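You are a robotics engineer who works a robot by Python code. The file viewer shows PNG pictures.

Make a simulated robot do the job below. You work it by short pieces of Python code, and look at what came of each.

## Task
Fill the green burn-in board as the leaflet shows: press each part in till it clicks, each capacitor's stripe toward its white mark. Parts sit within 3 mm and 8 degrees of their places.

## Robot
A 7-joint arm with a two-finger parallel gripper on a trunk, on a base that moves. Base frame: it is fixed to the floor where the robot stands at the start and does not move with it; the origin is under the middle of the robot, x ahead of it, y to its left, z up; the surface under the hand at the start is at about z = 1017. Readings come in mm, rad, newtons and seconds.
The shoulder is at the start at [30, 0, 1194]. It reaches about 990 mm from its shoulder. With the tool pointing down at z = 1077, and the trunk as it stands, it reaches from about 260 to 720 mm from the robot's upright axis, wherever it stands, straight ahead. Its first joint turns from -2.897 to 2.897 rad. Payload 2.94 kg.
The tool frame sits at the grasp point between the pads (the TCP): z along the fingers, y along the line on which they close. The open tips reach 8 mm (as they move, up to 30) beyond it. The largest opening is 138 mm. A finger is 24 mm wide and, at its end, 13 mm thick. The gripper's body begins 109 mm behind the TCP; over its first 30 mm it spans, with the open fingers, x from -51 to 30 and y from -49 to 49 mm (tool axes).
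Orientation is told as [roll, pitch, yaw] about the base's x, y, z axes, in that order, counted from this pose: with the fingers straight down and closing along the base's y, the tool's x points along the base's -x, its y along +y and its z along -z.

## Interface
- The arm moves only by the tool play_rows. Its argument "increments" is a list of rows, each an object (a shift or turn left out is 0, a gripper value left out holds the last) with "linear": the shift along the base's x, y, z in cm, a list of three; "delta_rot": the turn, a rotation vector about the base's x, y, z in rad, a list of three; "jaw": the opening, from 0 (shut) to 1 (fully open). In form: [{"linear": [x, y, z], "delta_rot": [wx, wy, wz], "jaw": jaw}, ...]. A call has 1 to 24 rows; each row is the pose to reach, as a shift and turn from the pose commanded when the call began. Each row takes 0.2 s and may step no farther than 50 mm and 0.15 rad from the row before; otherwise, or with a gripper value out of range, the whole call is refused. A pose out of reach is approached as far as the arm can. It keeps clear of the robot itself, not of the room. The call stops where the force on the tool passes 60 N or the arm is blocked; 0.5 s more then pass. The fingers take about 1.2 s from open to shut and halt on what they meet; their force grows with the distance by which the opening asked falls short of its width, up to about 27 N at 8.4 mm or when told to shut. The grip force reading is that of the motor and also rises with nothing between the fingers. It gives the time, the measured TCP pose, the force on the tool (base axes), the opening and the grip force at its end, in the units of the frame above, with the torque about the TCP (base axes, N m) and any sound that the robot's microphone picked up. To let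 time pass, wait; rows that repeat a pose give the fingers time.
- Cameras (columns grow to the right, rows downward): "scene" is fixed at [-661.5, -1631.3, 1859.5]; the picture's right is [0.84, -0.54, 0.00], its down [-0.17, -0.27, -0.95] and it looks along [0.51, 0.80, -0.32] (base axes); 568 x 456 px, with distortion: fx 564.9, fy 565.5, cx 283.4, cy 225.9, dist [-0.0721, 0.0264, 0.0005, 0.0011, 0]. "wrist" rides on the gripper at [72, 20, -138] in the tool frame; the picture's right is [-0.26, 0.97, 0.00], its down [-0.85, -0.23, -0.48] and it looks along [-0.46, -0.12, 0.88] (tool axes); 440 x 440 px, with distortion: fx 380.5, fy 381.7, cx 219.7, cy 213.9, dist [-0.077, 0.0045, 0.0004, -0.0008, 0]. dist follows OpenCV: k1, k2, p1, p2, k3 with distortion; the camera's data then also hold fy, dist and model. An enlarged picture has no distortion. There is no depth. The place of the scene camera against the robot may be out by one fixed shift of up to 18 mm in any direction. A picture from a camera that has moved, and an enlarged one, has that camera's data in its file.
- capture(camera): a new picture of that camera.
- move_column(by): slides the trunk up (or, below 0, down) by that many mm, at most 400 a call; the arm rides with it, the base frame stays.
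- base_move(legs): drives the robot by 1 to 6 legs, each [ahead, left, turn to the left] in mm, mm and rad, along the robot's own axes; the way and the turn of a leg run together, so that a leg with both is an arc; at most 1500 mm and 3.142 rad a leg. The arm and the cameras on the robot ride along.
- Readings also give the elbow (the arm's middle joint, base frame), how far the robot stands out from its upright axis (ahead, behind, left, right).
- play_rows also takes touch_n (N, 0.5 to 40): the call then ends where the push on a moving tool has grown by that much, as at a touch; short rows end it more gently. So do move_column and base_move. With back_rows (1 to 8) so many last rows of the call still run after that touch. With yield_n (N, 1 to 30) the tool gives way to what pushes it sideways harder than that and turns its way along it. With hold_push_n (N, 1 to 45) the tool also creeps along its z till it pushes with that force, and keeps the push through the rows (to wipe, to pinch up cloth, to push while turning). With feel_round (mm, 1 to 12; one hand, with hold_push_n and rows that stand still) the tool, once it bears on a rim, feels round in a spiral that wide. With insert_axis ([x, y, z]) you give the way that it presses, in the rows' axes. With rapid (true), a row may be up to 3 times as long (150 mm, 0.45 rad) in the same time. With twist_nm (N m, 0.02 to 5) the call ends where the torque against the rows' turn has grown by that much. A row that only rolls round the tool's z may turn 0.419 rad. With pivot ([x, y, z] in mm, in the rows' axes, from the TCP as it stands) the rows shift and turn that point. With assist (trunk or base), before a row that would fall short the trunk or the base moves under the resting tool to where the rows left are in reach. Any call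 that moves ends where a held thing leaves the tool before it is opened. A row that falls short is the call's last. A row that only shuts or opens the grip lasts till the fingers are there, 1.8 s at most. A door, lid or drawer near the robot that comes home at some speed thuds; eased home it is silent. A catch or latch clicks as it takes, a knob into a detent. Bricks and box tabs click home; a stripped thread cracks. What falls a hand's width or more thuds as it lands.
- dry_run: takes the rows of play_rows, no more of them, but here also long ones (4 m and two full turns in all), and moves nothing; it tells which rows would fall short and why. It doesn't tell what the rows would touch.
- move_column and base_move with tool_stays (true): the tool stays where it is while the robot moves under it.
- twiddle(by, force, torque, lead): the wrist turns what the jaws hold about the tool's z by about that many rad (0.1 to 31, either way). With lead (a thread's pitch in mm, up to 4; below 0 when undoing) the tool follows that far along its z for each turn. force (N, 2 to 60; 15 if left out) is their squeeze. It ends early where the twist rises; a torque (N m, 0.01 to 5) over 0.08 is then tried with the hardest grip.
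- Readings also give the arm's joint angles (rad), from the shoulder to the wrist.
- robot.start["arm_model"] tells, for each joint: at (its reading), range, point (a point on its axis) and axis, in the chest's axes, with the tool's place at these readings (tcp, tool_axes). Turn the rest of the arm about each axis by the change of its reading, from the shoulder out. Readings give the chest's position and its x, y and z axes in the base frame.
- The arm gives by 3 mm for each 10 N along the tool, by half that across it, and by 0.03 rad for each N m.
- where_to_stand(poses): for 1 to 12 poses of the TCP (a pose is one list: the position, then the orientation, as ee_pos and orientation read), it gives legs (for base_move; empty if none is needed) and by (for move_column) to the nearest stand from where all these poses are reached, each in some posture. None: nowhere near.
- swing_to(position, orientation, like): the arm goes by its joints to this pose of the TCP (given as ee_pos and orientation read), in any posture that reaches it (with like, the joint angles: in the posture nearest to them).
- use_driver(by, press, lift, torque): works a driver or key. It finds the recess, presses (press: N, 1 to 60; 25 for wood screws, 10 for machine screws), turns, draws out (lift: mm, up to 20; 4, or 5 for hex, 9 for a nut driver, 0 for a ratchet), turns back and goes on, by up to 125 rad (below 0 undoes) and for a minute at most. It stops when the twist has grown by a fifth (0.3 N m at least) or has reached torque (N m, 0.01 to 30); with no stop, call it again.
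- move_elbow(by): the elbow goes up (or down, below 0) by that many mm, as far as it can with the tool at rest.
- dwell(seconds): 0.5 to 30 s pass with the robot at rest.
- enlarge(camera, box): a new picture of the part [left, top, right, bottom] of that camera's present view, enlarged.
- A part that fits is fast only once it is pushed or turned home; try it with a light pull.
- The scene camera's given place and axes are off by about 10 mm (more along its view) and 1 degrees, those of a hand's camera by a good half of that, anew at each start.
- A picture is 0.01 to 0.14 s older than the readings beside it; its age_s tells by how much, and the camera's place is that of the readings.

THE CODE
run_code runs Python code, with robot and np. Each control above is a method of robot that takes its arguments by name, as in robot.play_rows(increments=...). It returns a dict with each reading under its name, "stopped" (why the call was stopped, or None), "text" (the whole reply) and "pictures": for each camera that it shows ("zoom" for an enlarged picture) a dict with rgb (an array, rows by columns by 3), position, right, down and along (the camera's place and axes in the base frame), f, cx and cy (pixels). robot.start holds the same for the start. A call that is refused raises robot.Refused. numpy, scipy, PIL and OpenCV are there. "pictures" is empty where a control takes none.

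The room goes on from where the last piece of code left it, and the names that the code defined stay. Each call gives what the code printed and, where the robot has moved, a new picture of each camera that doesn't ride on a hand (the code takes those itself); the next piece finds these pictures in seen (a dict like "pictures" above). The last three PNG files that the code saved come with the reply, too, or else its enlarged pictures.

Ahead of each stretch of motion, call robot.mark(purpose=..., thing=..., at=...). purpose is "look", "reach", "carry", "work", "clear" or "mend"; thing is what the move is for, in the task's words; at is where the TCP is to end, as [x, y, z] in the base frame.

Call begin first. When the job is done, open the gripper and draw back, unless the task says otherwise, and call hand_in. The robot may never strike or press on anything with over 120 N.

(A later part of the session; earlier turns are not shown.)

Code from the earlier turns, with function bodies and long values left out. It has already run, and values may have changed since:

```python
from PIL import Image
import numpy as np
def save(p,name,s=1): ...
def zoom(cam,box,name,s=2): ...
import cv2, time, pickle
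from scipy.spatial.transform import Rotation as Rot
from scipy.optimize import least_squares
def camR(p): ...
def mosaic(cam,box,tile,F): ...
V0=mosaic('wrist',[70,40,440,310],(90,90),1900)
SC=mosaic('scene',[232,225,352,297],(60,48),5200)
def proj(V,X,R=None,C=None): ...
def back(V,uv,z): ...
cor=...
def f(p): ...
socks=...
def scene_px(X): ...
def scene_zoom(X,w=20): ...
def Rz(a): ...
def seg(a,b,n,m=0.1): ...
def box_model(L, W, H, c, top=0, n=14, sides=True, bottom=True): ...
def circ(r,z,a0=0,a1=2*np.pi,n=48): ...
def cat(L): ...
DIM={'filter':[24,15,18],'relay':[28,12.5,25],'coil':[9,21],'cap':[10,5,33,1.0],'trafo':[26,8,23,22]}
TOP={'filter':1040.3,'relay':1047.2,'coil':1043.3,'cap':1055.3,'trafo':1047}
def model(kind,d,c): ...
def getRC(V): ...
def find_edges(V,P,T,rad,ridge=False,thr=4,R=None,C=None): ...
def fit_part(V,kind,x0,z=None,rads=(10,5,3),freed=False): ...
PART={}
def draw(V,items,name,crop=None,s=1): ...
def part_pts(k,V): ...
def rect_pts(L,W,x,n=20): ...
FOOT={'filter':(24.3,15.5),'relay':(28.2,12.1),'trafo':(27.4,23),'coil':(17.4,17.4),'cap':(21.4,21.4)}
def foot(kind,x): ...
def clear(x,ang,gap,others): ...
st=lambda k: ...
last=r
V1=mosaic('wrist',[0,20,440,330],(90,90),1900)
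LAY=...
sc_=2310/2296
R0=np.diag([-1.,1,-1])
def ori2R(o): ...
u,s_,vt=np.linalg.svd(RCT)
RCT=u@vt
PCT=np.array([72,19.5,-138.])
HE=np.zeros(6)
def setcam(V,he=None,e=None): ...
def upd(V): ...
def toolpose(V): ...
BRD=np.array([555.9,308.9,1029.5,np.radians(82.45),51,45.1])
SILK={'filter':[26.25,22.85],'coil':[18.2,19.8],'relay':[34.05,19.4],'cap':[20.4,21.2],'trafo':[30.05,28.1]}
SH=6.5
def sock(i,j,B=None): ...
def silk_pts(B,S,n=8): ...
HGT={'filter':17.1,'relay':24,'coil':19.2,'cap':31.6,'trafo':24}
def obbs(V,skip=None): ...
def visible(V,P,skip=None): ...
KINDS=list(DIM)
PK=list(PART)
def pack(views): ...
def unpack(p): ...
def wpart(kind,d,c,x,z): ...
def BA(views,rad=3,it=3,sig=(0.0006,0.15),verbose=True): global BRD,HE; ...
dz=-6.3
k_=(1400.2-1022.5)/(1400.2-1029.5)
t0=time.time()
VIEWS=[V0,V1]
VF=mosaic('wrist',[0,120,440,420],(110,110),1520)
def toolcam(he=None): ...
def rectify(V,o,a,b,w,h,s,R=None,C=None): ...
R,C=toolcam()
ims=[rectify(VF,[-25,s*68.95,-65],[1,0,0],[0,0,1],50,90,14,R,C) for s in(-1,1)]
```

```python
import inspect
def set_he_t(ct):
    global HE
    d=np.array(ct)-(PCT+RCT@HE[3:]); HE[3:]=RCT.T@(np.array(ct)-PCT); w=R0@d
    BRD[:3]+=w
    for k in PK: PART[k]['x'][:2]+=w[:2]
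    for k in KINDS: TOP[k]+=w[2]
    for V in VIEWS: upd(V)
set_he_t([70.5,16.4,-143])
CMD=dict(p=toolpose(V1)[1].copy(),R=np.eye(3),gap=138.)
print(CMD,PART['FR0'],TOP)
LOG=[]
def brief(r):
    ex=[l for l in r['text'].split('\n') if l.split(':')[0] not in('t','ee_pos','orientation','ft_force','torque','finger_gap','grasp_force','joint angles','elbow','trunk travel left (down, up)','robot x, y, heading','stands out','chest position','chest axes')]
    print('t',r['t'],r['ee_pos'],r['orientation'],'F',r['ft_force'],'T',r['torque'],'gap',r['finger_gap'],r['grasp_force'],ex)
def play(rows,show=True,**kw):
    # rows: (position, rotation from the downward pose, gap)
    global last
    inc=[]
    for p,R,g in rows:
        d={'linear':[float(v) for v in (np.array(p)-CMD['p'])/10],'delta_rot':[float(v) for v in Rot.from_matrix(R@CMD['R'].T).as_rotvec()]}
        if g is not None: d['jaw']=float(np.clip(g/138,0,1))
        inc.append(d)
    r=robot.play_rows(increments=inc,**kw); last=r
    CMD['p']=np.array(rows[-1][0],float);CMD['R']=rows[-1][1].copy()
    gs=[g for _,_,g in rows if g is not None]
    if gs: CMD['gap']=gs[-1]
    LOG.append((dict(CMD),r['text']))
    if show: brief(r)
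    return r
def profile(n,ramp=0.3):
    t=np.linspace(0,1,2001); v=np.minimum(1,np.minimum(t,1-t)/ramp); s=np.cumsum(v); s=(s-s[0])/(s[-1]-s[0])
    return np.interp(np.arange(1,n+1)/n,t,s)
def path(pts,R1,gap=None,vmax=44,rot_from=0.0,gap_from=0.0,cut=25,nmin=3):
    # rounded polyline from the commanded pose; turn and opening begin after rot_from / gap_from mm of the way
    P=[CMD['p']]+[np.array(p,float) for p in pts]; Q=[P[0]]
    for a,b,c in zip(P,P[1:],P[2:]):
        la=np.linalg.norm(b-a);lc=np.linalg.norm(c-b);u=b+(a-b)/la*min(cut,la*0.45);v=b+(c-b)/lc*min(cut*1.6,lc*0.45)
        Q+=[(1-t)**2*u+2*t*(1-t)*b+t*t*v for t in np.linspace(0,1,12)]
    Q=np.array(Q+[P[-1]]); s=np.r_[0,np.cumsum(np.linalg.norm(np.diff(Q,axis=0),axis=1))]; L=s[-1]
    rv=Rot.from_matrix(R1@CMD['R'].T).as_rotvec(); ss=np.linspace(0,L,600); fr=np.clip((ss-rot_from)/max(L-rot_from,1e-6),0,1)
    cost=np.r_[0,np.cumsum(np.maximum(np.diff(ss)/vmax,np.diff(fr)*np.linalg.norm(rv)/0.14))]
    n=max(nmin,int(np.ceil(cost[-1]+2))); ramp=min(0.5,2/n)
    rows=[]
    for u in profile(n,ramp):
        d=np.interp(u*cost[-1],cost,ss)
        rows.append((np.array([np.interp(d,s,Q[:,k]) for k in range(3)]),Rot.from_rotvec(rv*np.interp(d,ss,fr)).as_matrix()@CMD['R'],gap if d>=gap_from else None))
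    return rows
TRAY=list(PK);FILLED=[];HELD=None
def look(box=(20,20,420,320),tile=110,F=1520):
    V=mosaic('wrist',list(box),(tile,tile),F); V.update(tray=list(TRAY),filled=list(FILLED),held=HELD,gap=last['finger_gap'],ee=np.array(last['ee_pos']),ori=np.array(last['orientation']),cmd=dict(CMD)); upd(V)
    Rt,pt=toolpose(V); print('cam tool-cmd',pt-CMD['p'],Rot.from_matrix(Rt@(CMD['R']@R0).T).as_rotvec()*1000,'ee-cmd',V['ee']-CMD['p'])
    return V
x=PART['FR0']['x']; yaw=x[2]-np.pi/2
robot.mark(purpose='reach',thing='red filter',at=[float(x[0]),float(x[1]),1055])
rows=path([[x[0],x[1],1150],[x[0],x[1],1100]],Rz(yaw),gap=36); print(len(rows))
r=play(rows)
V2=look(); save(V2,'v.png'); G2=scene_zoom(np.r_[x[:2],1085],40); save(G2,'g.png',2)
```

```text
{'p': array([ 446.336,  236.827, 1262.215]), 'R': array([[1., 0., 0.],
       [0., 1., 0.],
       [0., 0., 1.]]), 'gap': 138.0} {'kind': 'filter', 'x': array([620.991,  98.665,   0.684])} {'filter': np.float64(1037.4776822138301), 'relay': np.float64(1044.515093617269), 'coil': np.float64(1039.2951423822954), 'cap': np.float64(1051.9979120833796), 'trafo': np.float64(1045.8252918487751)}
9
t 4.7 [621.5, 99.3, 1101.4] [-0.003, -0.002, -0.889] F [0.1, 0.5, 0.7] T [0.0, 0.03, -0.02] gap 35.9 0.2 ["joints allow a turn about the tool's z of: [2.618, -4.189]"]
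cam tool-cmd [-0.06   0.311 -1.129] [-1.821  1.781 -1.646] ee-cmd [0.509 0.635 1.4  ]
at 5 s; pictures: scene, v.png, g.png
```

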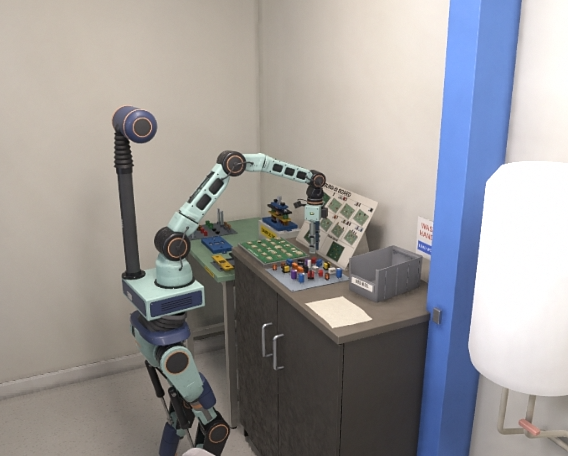

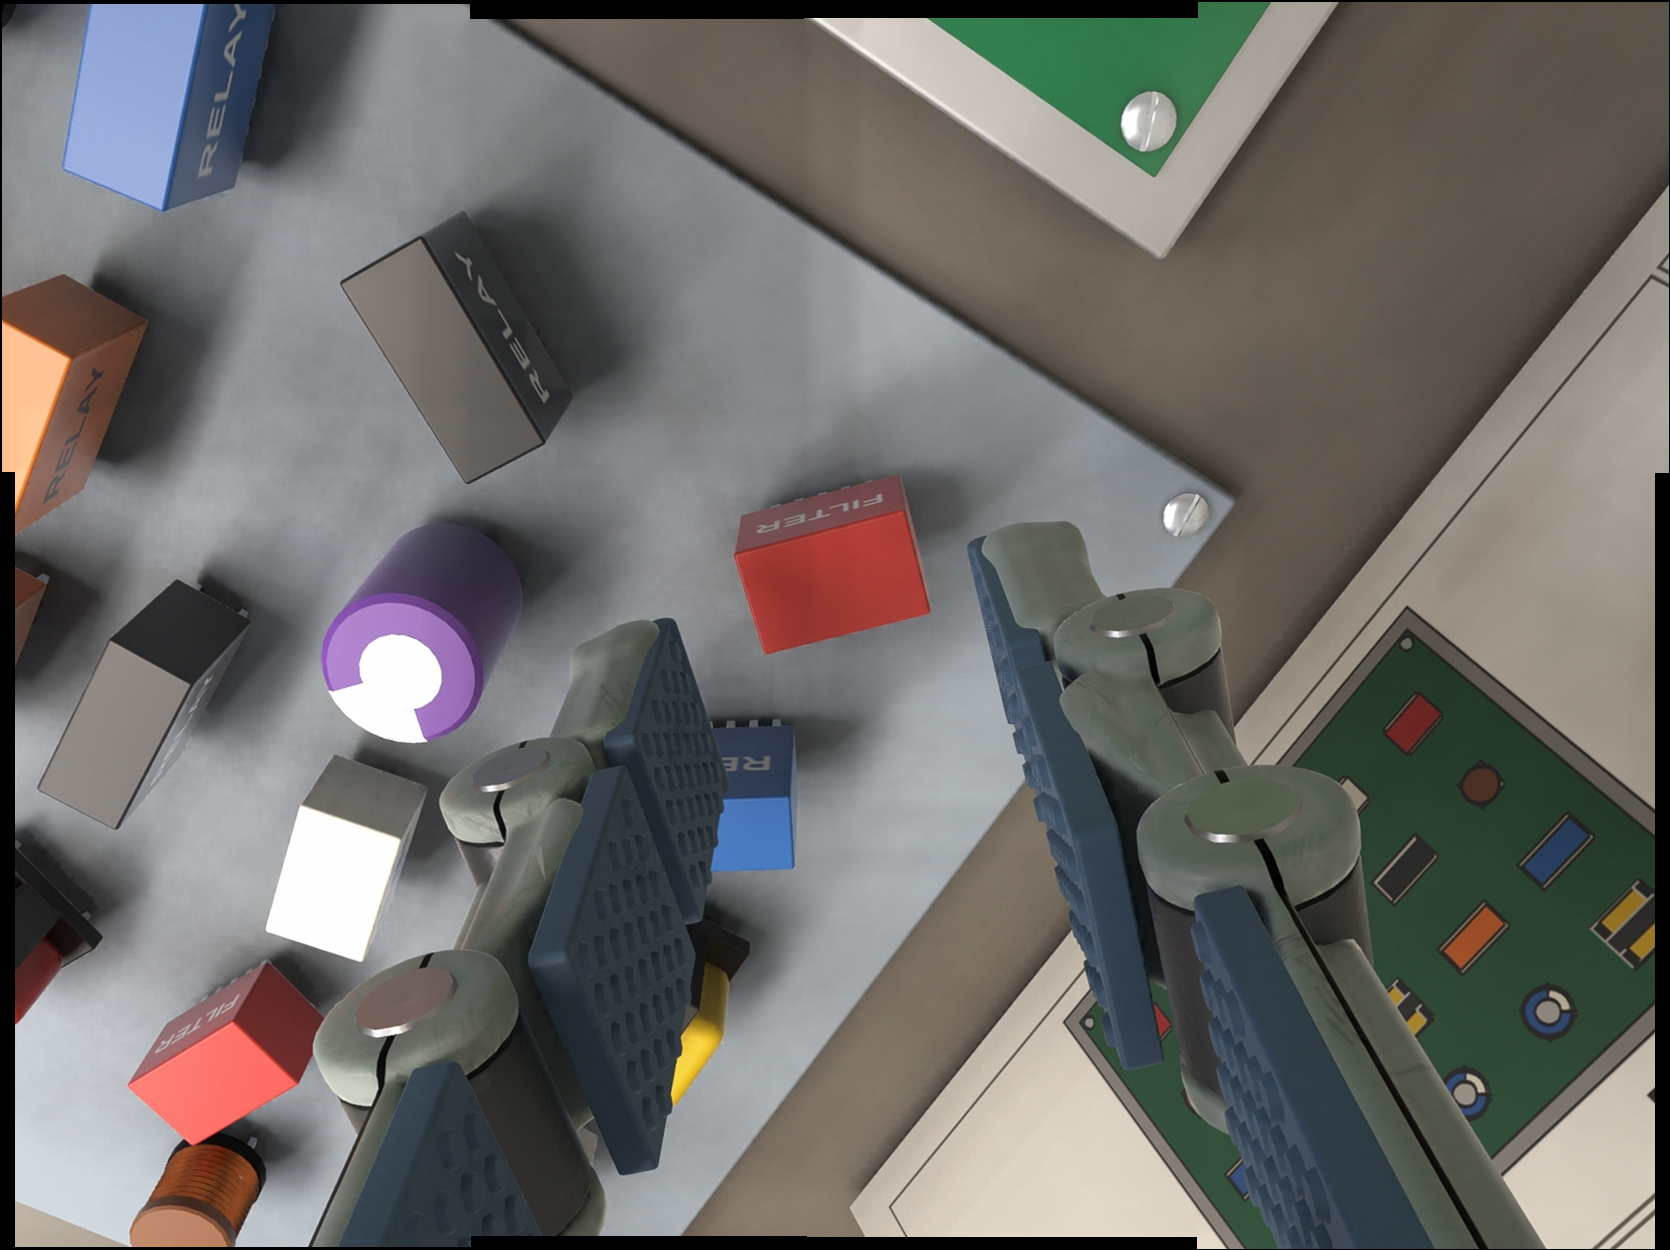

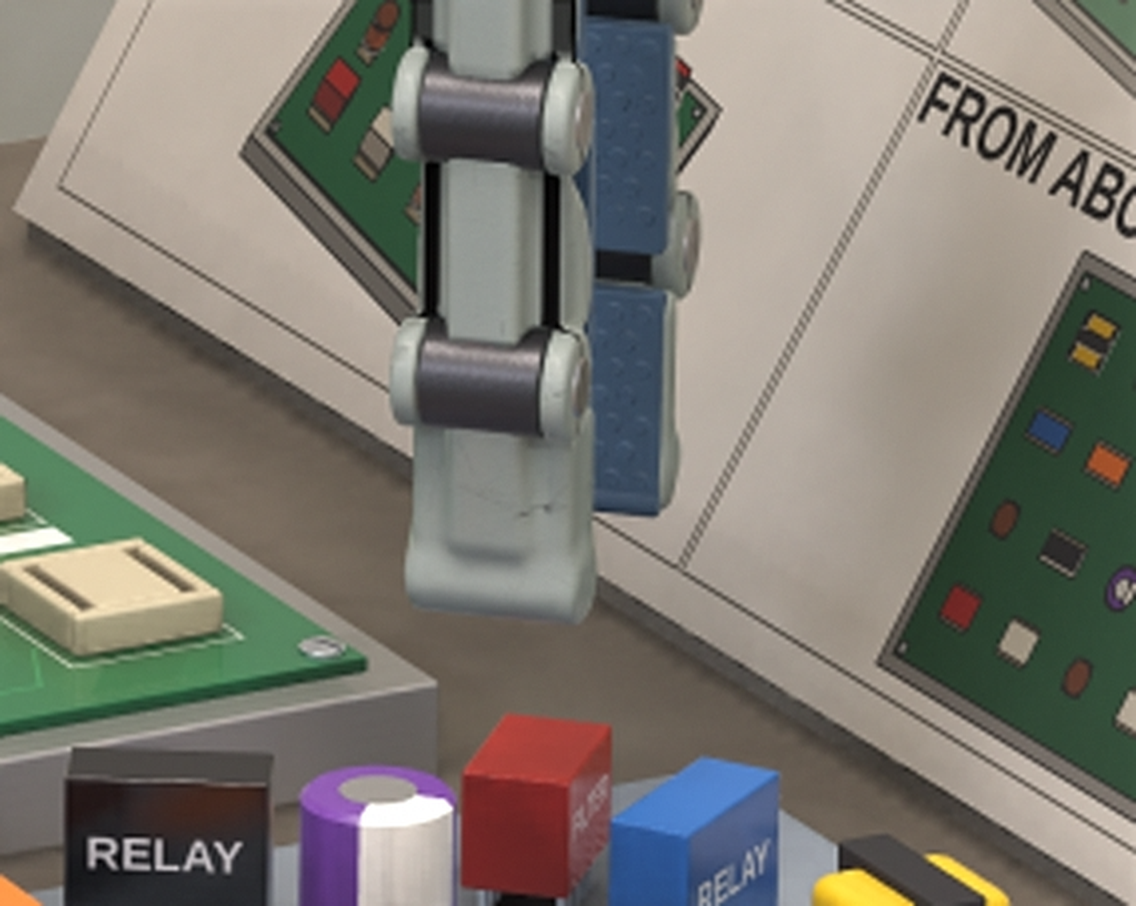

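```python
def localize(V,rads=(16,10,6,3,2.5),sig=(0.002,1.0),verbose=True):
    e=V.get('e',np.zeros(6)).copy()
    for rad in rads:
        V['e']=e; upd(V); C=V['C']; PP=[];Q=[];N=[]
        P,T=silk_pts(BRD,SILK); vis=visible(V,P)
        if vis.sum()>10:
            ppm=V['f']/np.linalg.norm(C-P[vis].mean(0)); q,n,ok=find_edges(V,P[vis],T[vis],rad,ridge=max(1.1,0.22*ppm),thr=12); PP.append(P[vis][ok]);Q.append(q[ok]);N.append(n[ok])
        for k in V['tray']:
            p=PART[k];kd=p['kind'];c=Rz(p['x'][2]).T@(C-np.r_[p['x'][:2],TOP[kd]]);P,T=wpart(kd,DIM[kd],c,p['x'],TOP[kd]);vis=visible(V,P,k)
            if vis.sum()>10:
                q,n,ok=find_edges(V,P[vis],T[vis],rad);PP.append(P[vis][ok]);Q.append(q[ok]);N.append(n[ok])
        PP,Q,N=map(np.vstack,(PP,Q,N))
        s=least_squares(lambda e:np.r_[((proj(V,PP,*setcam(V,None,e))-Q)*N).sum(1),e[:3]/sig[0]*0.5,e[3:]/sig[1]*0.5],e,loss='cauchy',f_scale=rad*0.25,x_scale=[1e-3]*3+[1]*3); e=s.x
    V['e']=e;upd(V)
    if verbose: print('loc',e[:3]*1000,e[3:],'n',len(PP),'med',round(np.median(np.abs(s.fun)),2))
    return np.median(np.abs(s.fun))
localize(V2,sig=(0.002,3))
VIEWS.append(V2)
for rad in (4,3,2.5): BA(VIEWS,rad,it=1,sig=(0.001,0.3),verbose=rad<3)
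print(toolcam()[1]); c=toolcam()[1]; set_he_t([c[0],c[1],-143]); print(TOP,DIM,PART['FR0'])
R,C=toolcam()
im=rectify(V2,[-25,-17.95,-50],[1,0,0],[0,0,1],50,90,12,R,C); im=np.clip(im*2.5,0,255).astype(np.uint8)
im2=rectify(V2,[11.5,-45,-50],[0,1,0],[0,0,1],90,90,12,R,C)
Image.fromarray(np.hstack([im,im2])).save('p1.png')
```

```text
loc [-1.348 -0.453 -1.16 ] [0.765 2.067 0.203] n 575 med 0.6
med 0.20139590149356998 HE [ 1.652  5.101 -4.63 ] tool [ 1.156 -2.969 -0.223] BRD [ 557.112  309.336 1022.824    1.446   51.872   45.932] 82.84791424399748
bad [(0, 'RK1', 0.72), (0, 'RO1', 0.92), (0, 'CP1', 0.61), (1, 'RK0', 0.71), (1, 'TY0', 1.61), (2, 'FR0', 0.76), (2, 'FR1', 0.97), (2, 'RB0', 1.58), (2, 'RK0', 0.7), (2, 'RK1', 0.94), (2, 'RO1', 0.93)]
E [[ 0.586  0.293 -0.404 -0.016 -0.027  0.002]
 [ 0.389  0.455  1.402  0.022  0.02  -0.022]
 [-1.192  0.28  -0.98  -0.006  0.006  0.02 ]]
[  73.156   16.531 -138.223]
{'filter': np.float64(1037.4480752221414), 'relay': np.float64(1044.402889325859), 'coil': np.float64(1039.2035041218633), 'cap': np.float64(1051.8350009493952), 'trafo': np.float64(1045.73329729458)} {'filter': array([24.811, 15.783, 17.624]), 'relay': array([28.695, 12.353, 24.701]), 'coil': array([ 8.925, 19.467]), 'cap': array([10.921,  5.53 , 32.306,  1.013]), 'trafo': array([27.805,  9.055, 23.414, 22.396])} {'kind': 'filter', 'x': array([618.343,  98.676,   0.681])}
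at 5 s; pictures: p1.png
```

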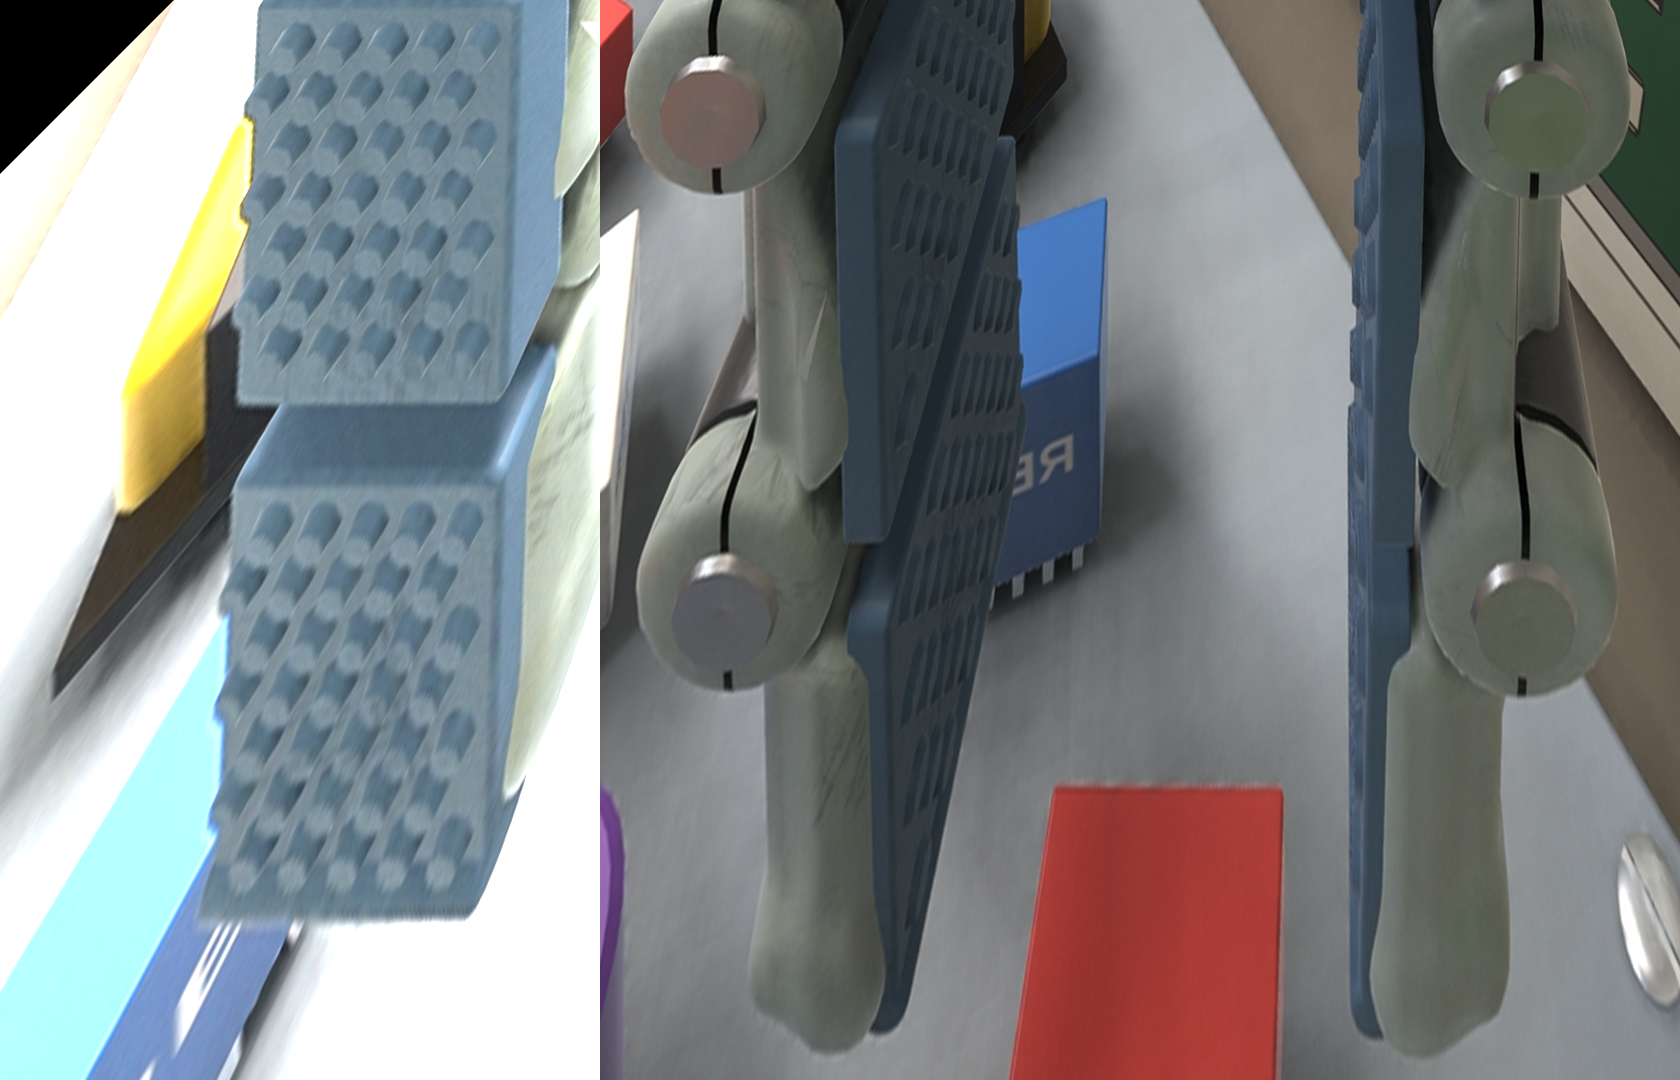

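```python
src='''
def BA(views,rad=3,it=1,sig=(0.0012,0.6),verbose=True):
    global HE,BRD
    obs=[]
    for vi,V in enumerate(views):
        upd(V); R,C=getRC(V)
        P,T=silk_pts(BRD,SILK); vis=visible(V,P); ppm=V['f']/np.linalg.norm(C-P[vis].mean(0)) if vis.any() else 1
        if vis.sum()>10:
            q,n,ok=find_edges(V,P[vis],T[vis],rad,ridge=max(1.1,0.22*ppm),thr=8); idx=np.where(vis)[0][ok]; obs.append((vi,'B',None,idx,q[ok],n[ok]))
        for k in V.get('tray',PART):
            p=PART[k];kd=p['kind'];c=Rz(p['x'][2]).T@(C-np.r_[p['x'][:2],TOP[kd]]);P,T=wpart(kd,DIM[kd],c,p['x'],TOP[kd]);vis=visible(V,P,k)
            if vis.sum()>15:
                q,n,ok=find_edges(V,P[vis],T[vis],rad); obs.append((vi,k,c,np.where(vis)[0][ok],q[ok],n[ok]))
    p0=pack(views); p=p0.copy(); nv=len(views)
    wp=np.full(len(p0),0.05); mu=p0.copy(); wp[:3]=1/0.02;wp[3:6]=1/0.2; mu[:3]=0; mu[3:6]=RCT.T@(CT-PCT); wp[-6*nv:]=np.ravel([[1/sig[0]]*3+[1/sig[1]]*3 if V['cam']=='wrist' else [30]*3+[0.03]*3 for V in views]); mu[-6*nv:]=0
    for i,k in enumerate(PK):
        if PART[k]['kind']=='coil': wp[len(p0)-6*nv-60+3*i+2]=1e4
    cache={}
    def res(p):
        he,B,S,Tp,D,X,E=unpack(p); cams=[setcam(V,he,e) for V,e in zip(views,E)]; out=[]
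        for oi,(vi,k,c,idx,q,n) in enumerate(obs):
            if k=='B': key=(oi,p[6:22].tobytes())
            else: kd=PART[k]['kind']; key=(oi,D[kd].tobytes(),X[k].tobytes(),Tp[kd])
            if key not in cache: cache[key]=(silk_pts(B,S)[0] if k=='B' else wpart(kd,D[kd],c,X[k],Tp[kd])[0])[idx]
            out.append(((proj(views[vi],cache[key],*cams[vi])-q)*n).sum(1))
        return out
    for _ in range(it):
        r=np.concatenate(res(p)); J=np.zeros((len(r),len(p)))
        for i in range(len(p)):
            pp=p.copy();pp[i]+=1e-5;J[:,i]=(np.concatenate(res(pp))-r)/1e-5
        dp=np.zeros(len(p))
        for _ in range(8):
            rr=r+J@dp; w=1/(1+(rr/(0.25*rad))**2)
            H=J.T@(J*w[:,None])+np.diag(wp**2); dp=-np.linalg.solve(H,J.T@(w*r)+wp**2*(p-mu))
        p=p+dp
    he,B,S,Tp,D,X,E=unpack(p); HE=he.copy();BRD=B.copy()
    for k in KINDS: SILK[k]=S[k].copy();TOP[k]=float(Tp[k]);DIM[k]=D[k].copy()
    for k in PK: PART[k]['x']=X[k].copy()
    for V,e in zip(views,E): V['e']=e.copy();upd(V)
    if verbose:
        rs=res(p); print('med',np.median(np.abs(np.concatenate(rs))),'HE',HE[:3]*1000,'cam',PCT+RCT@HE[3:],'BRD',BRD,np.degrees(BRD[3]))
        print('bad',[(o[0],o[1],round(float(np.percentile(np.abs(r),75)),2)) for o,r in zip(obs,rs) if len(r) and np.percentile(np.abs(r),75)>0.8])
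        print('E',np.c_[E[:,:3]*1000,E[:,3:]])
def setcam(V,he=None,e=None):
    he=HE if he is None else he; e=V.get('e',np.zeros(6)) if e is None else e
    if V['cam']=='scene': he=np.zeros(6)
    if 'Rn' not in V: V['Rn']=camR(V)
    Rn=V['Rn']; R=Rot.from_rotvec(e[:3]).as_matrix()@Rn@Rot.from_rotvec(he[:3]).as_matrix(); C=V['position']+Rn@he[3:]+e[3:]
    return R,C
def vtool(V):
    Rc,c=toolcam(); Rt=V['R']@Rc.T; return Rt,V['C']-Rt@c
'''
exec(src); CT=np.array([71.9,16.7,-146.]); c=toolcam()[1]; set_he_t([c[0],c[1],-146])
for rad in (3,3,2.5): BA(VIEWS,rad,verbose=rad<3)
# scene camera against the same model
pts=[np.r_[PART[k]['x'][:2],TOP[PART[k]['kind']]] for k in('L0','L1','L2','CP0','CB0','CP1','CB1')]+[sock(i,j)+[0,0,6.5] for i in range(4) for j in range(5)]
uv=[cor[k][1] for k in('coil0','coil1','coil2','capP0','capB0','capP1','capB1')]+[s for row in socks for s in row]
s=least_squares(lambda e:np.r_[(proj(SC,np.array(pts),*setcam(SC,None,e))-uv).ravel(),e[:3]*30,e[3:]*.03],np.zeros(6),x_scale=[1e-3]*3+[1]*3); print(s.x,np.abs(s.fun).max())
SC['e']=s.x; SC['tray']=list(PK); upd(SC); VIEWS.append(SC)
for rad in (3,2.5,2.5): BA(VIEWS,rad,verbose=False)
BA(VIEWS,2.5)
print(TOP,DIM)
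Rt,pt=vtool(V2); print(pt,CMD['p'],V2['ee'],PART['FR0'])
G2['R']=SC['R'];G2['C']=SC['C']
draw(G2,[np.array([[x,y,z] for x in(-12,12) for y in(-31,-18,18,31) for z in(0,30)])@Rt.T+pt,part_pts('FR0',G2),part_pts('RB1',G2)],'g.png',s=2)
```

```text
med 0.1957719397923836 HE [ 1.663  3.602 -1.794] cam [  71.923   16.697 -146.   ] BRD [ 558.618  308.704 1030.82     1.443   51.84    45.903] 82.66447734417582
bad [(0, 'RO1', 0.86), (1, 'TY0', 1.61), (2, 'FR1', 0.92), (2, 'RB0', 1.57), (2, 'RK0', 0.83), (2, 'RK1', 0.86), (2, 'RO1', 0.96)]
E [[ 0.621  0.358 -0.352 -0.335 -0.052 -0.026]
 [ 0.412  0.505  1.43   0.257 -0.176 -0.04 ]
 [-1.316  0.251 -1.064  0.077  0.227  0.067]]
[ 0.014 -0.006 -0.01  -8.43  -4.766  0.458] 1.2994981437657884
med 0.181296583710092 HE [ 1.791  3.778 -2.105] cam [  71.924   16.7   -146.   ] BRD [ 558.515  308.786 1030.742    1.443   51.845   45.888] 82.68910429567619
bad [(0, 'RO1', 0.82), (1, 'TR', 0.86), (2, 'RB0', 1.58), (2, 'RK0', 0.93), (2, 'RK1', 0.9), (2, 'RO1', 1.27), (3, 'TY1', 1.38), (3, 'TR', 1.15)]
E [[  0.414   0.276  -0.415  -0.32   -0.006  -0.015]
 [  0.464   0.396   1.514   0.209  -0.226  -0.077]
 [ -1.068   0.251  -1.084   0.114   0.233   0.09 ]
 [ 12.565  -4.259 -10.216  -6.629  -3.14    5.471]]
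{'filter': 1040.5615674577764, 'relay': 1047.5672530008283, 'coil': 1042.4872698454994, 'cap': 1054.9436083427008, 'trafo': 1048.4161120114836} {'filter': array([24.812, 15.813, 17.564]), 'relay': array([28.705, 12.354, 24.612]), 'coil': array([ 8.893, 19.628]), 'cap': array([10.872,  5.521, 32.117,  0.784]), 'trafo': array([27.8  ,  8.996, 23.414, 22.396])}
[ 620.936   99.018 1099.024] [ 620.991   98.665 1100.   ] [ 621.5   99.3 1101.4] {'kind': 'filter', 'x': array([619.167,  98.068,   0.68 ])}
at 5 s; pictures: g.png
```

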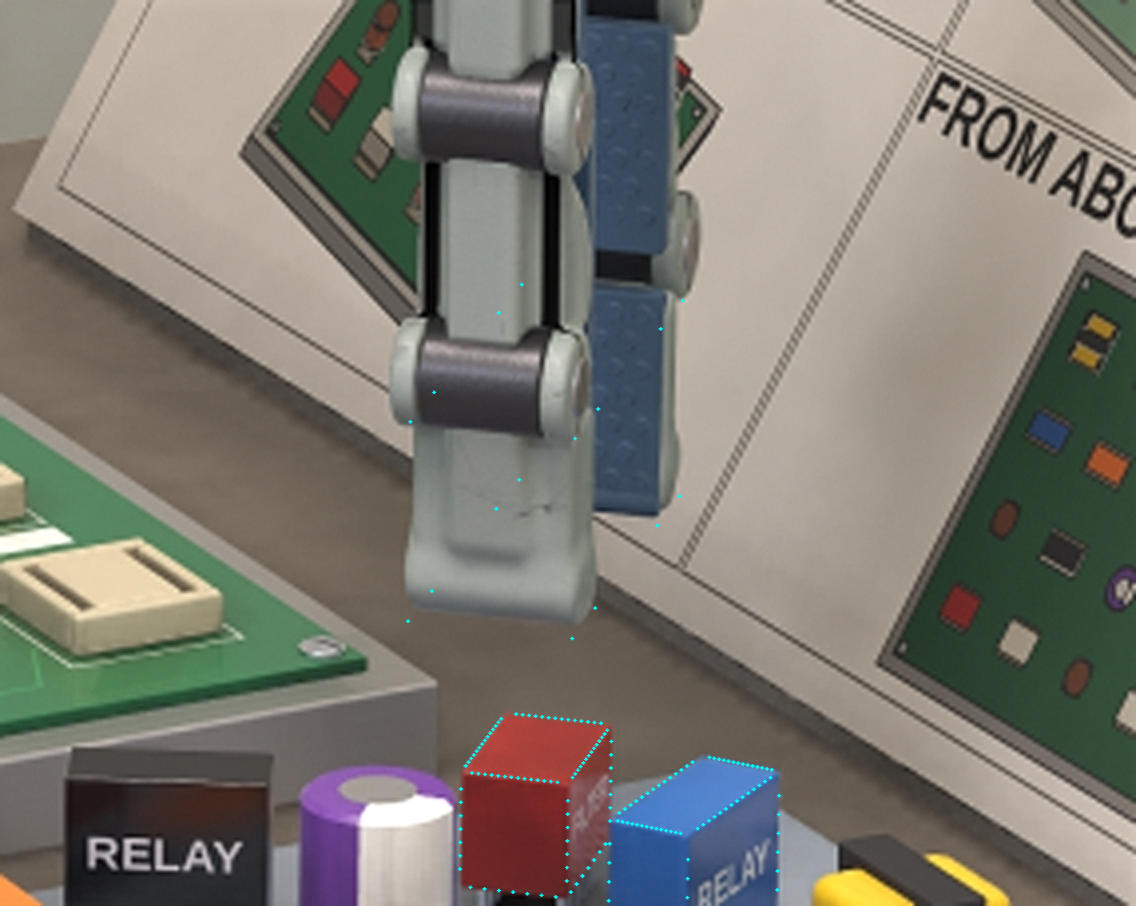

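```python
TIP=28.7
OFF=dict(p=np.zeros(3),R=np.eye(3))
def set_off(V):
    Rt,pt=vtool(V); OFF['p']=pt-V['cmd']['p']; OFF['R']=Rt@(V['cmd']['R']@R0).T
    print('off',OFF['p'],Rot.from_matrix(OFF['R']).as_rotvec()*1000)
def tocmd(p,R): return np.array(p)-OFF['p'],OFF['R'].T@R
def descend_rows(p,R,gap=None,fr=(0.2,0.6,0.9,1.0),lat=(0.7,1,1,1)):
    rv=Rot.from_matrix(R@CMD['R'].T).as_rotvec(); d=p-CMD['p']
    return [(CMD['p']+d*[l,l,f],Rot.from_rotvec(rv*l).as_matrix()@CMD['R'],gap) for f,l in zip(fr,lat)]
set_off(V2)
x=PART['FR0']['x']; p,R=tocmd([x[0],x[1],TOP['filter']+TIP-12],Rz(x[2]-np.pi/2))
r=play(descend_rows(p,R))
V3=look(); localize(V3); set_off(V3); Rt,pt=vtool(V3); print('part in tool',(np.r_[x[:2],TOP['filter']]-pt)@Rt)
r=play([(p,R,14)])
TRAY.remove('FR0');HELD='FR0'
V4=look(); localize(V4); set_off(V4)
save(V3,'v.png',0.6);save(V4,'w.png')
```

```text
off [-0.055  0.353 -0.976] [-2.889  2.032 -2.731]
t 5.7 [621.9, 99.0, 1060.1] [0.006, 0.002, -0.888] F [0.6, -0.2, 0.9] T [0.0, 0.03, 0.02] gap 35.9 0.0 ["joints allow a turn about the tool's z of: [2.793, -4.189]"]
cam tool-cmd [0.868 1.832 0.63 ] [ 2.947 -0.03   0.042] ee-cmd [2.678 1.286 1.863]
loc [-3.131 -1.493 -1.598] [-0.181 -0.02  -0.507] n 426 med 0.35
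off [0.8   1.302 0.377] [-0.184 -1.525 -1.553]
part in tool [-0.196 -1.342 18.047]
t 6.5 [621.9, 98.9, 1060.0] [0.006, 0.002, -0.888] F [0.5, -0.4, 0.2] T [0.01, 0.0, -0.01] gap 25.1 26.3 ['mean force: [-0.05, -0.09, -0.29]', "joints allow a turn about the tool's z of: [2.793, -4.189]"]
cam tool-cmd [0.979 1.741 0.528] [ 2.991 -0.074  0.119] ee-cmd [2.678 1.186 1.763]
loc [-2.368 -2.492 -1.478] [-0.314 -0.06  -0.456] n 380 med 0.36
off [0.932 1.286 0.31 ] [ 0.623 -2.568 -1.355]
at 7 s; pictures: scene, v.png, w.png
```

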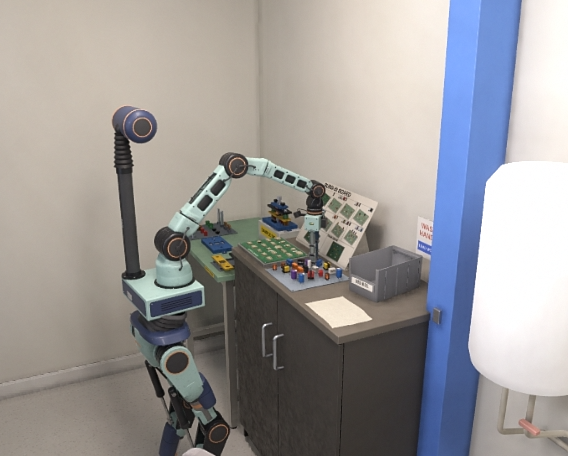

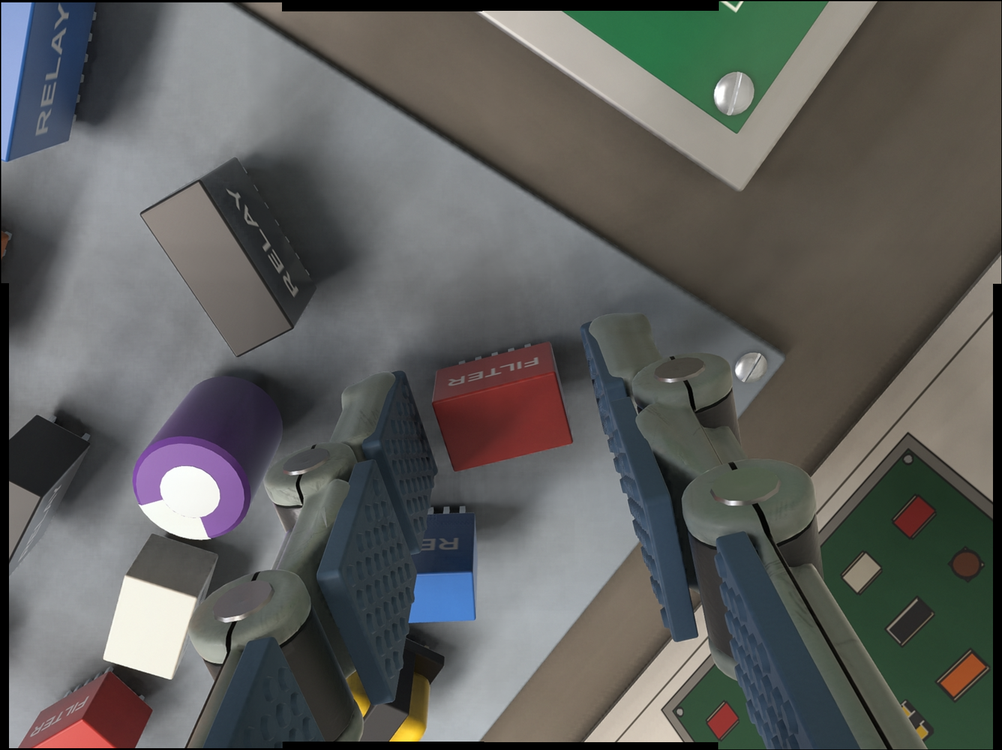

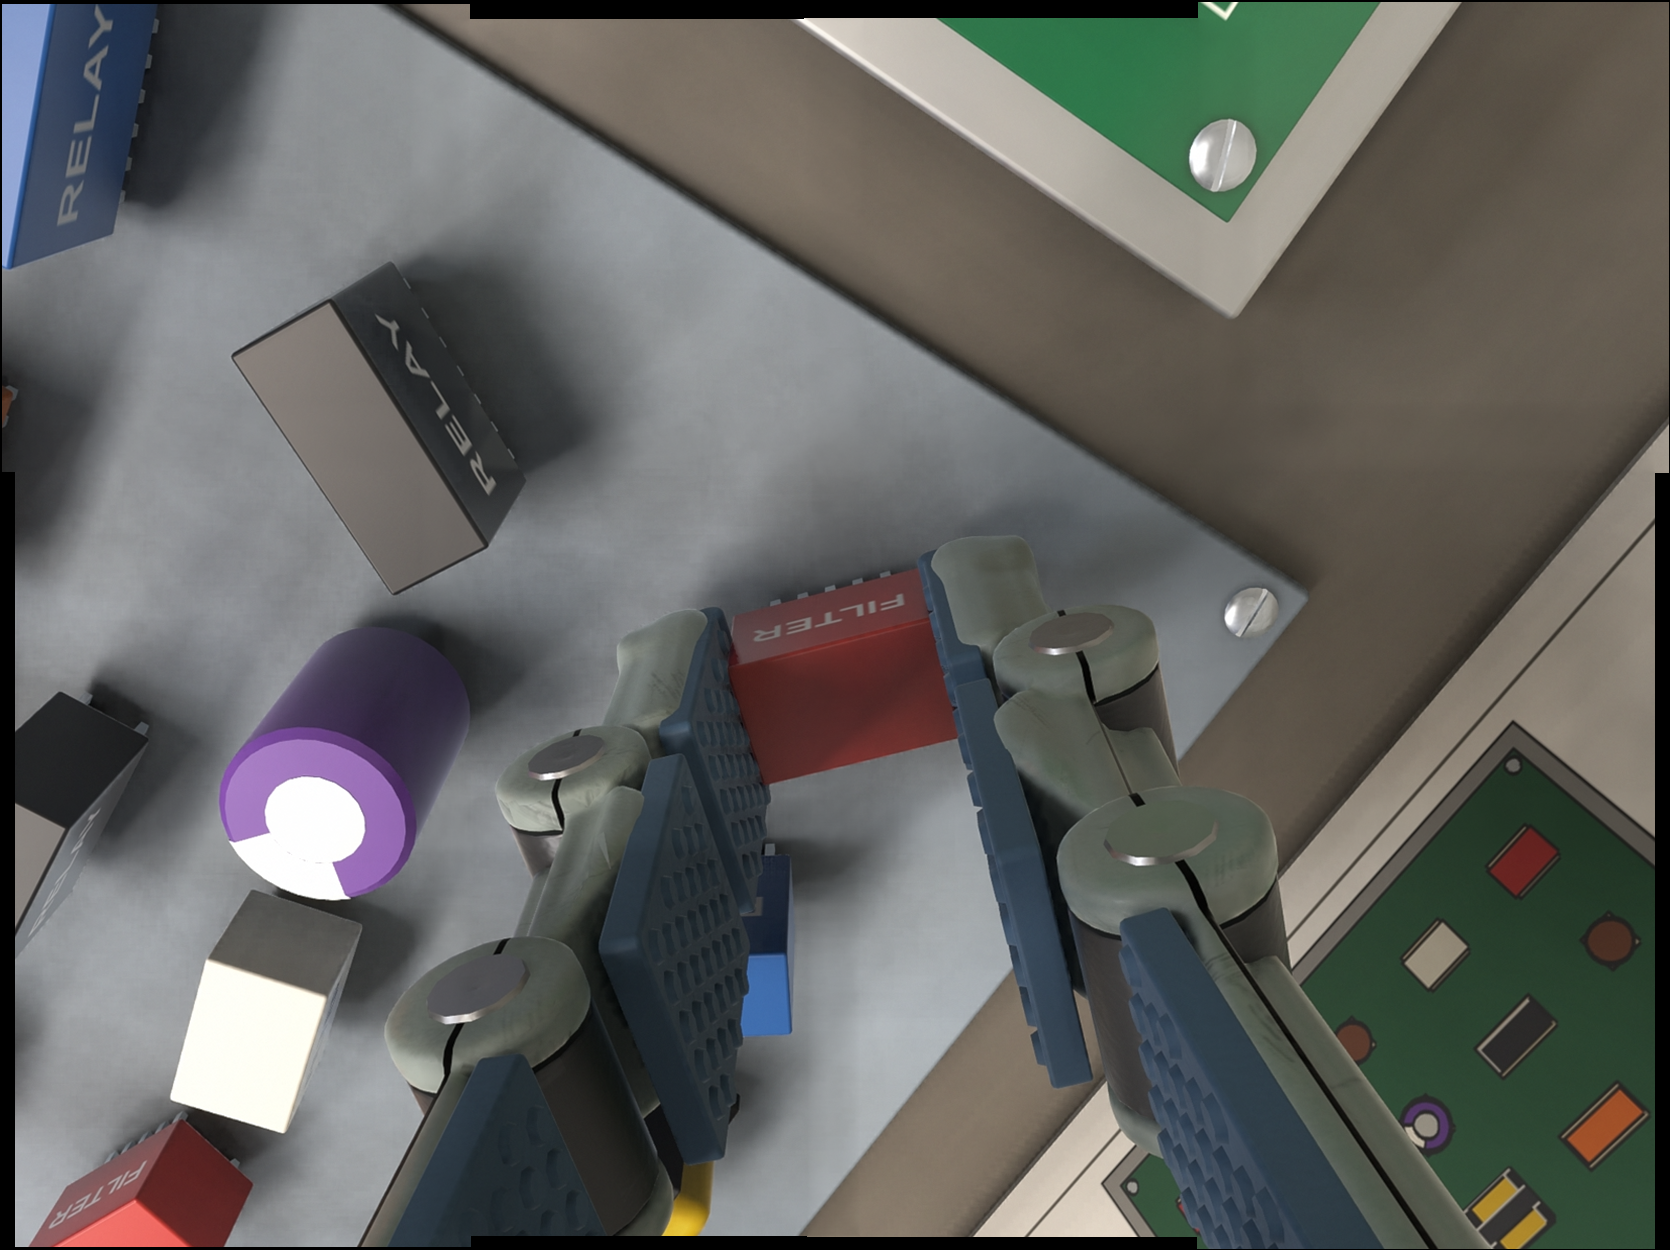

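```python
VIEWS.append(V3)
def carry(ij,yaw,ztool_pin,clear_z,thing,hov=5.5,dxy=(0,0)):
    s=sock(*ij); zt=clear_z+ztool_pin; zh=s[2]+SH+ztool_pin+hov; s=s+[dxy[0],dxy[1],0]
    robot.mark(purpose='carry',thing=thing,at=[float(s[0]),float(s[1]),float(zh-hov)])
    rows=path([[CMD['p'][0],CMD['p'][1],zt],[s[0],s[1],zt],[s[0],s[1],zh]],Rz(yaw),rot_from=(zt-CMD['p'][2])*0.8,cut=16)
    return play(rows)
r=carry((0,0),BRD[3]-np.pi/2,41.3,1075,'red filter',hov=6)
V5=look(); localize(V5); set_off(V5); save(V5,'v.png')
G=scene_zoom(sock(0,0)+[0,0,20],20); save(G,'g.png',2)
```

```text
t 8.7 [475.9, 213.2, 1085.9] [0.0, 0.0, -0.124] F [-0.6, 1.0, 0.4] T [0.01, -0.01, -0.01] gap 25.1 26.7 ["joints allow a turn about the tool's z of: [2.967, -4.189]"]
cam tool-cmd [-0.609 -0.714  0.352] [0.374 1.387 3.432] ee-cmd [-1.148 -1.498  1.358]
loc [ 1.564 -1.364  0.452] [-0.407 -0.315  0.561] n 306 med 0.22
off [-0.805 -0.769  0.968] [1.936 0.021 3.886]
at 9 s; pictures: scene, v.png, g.png
```

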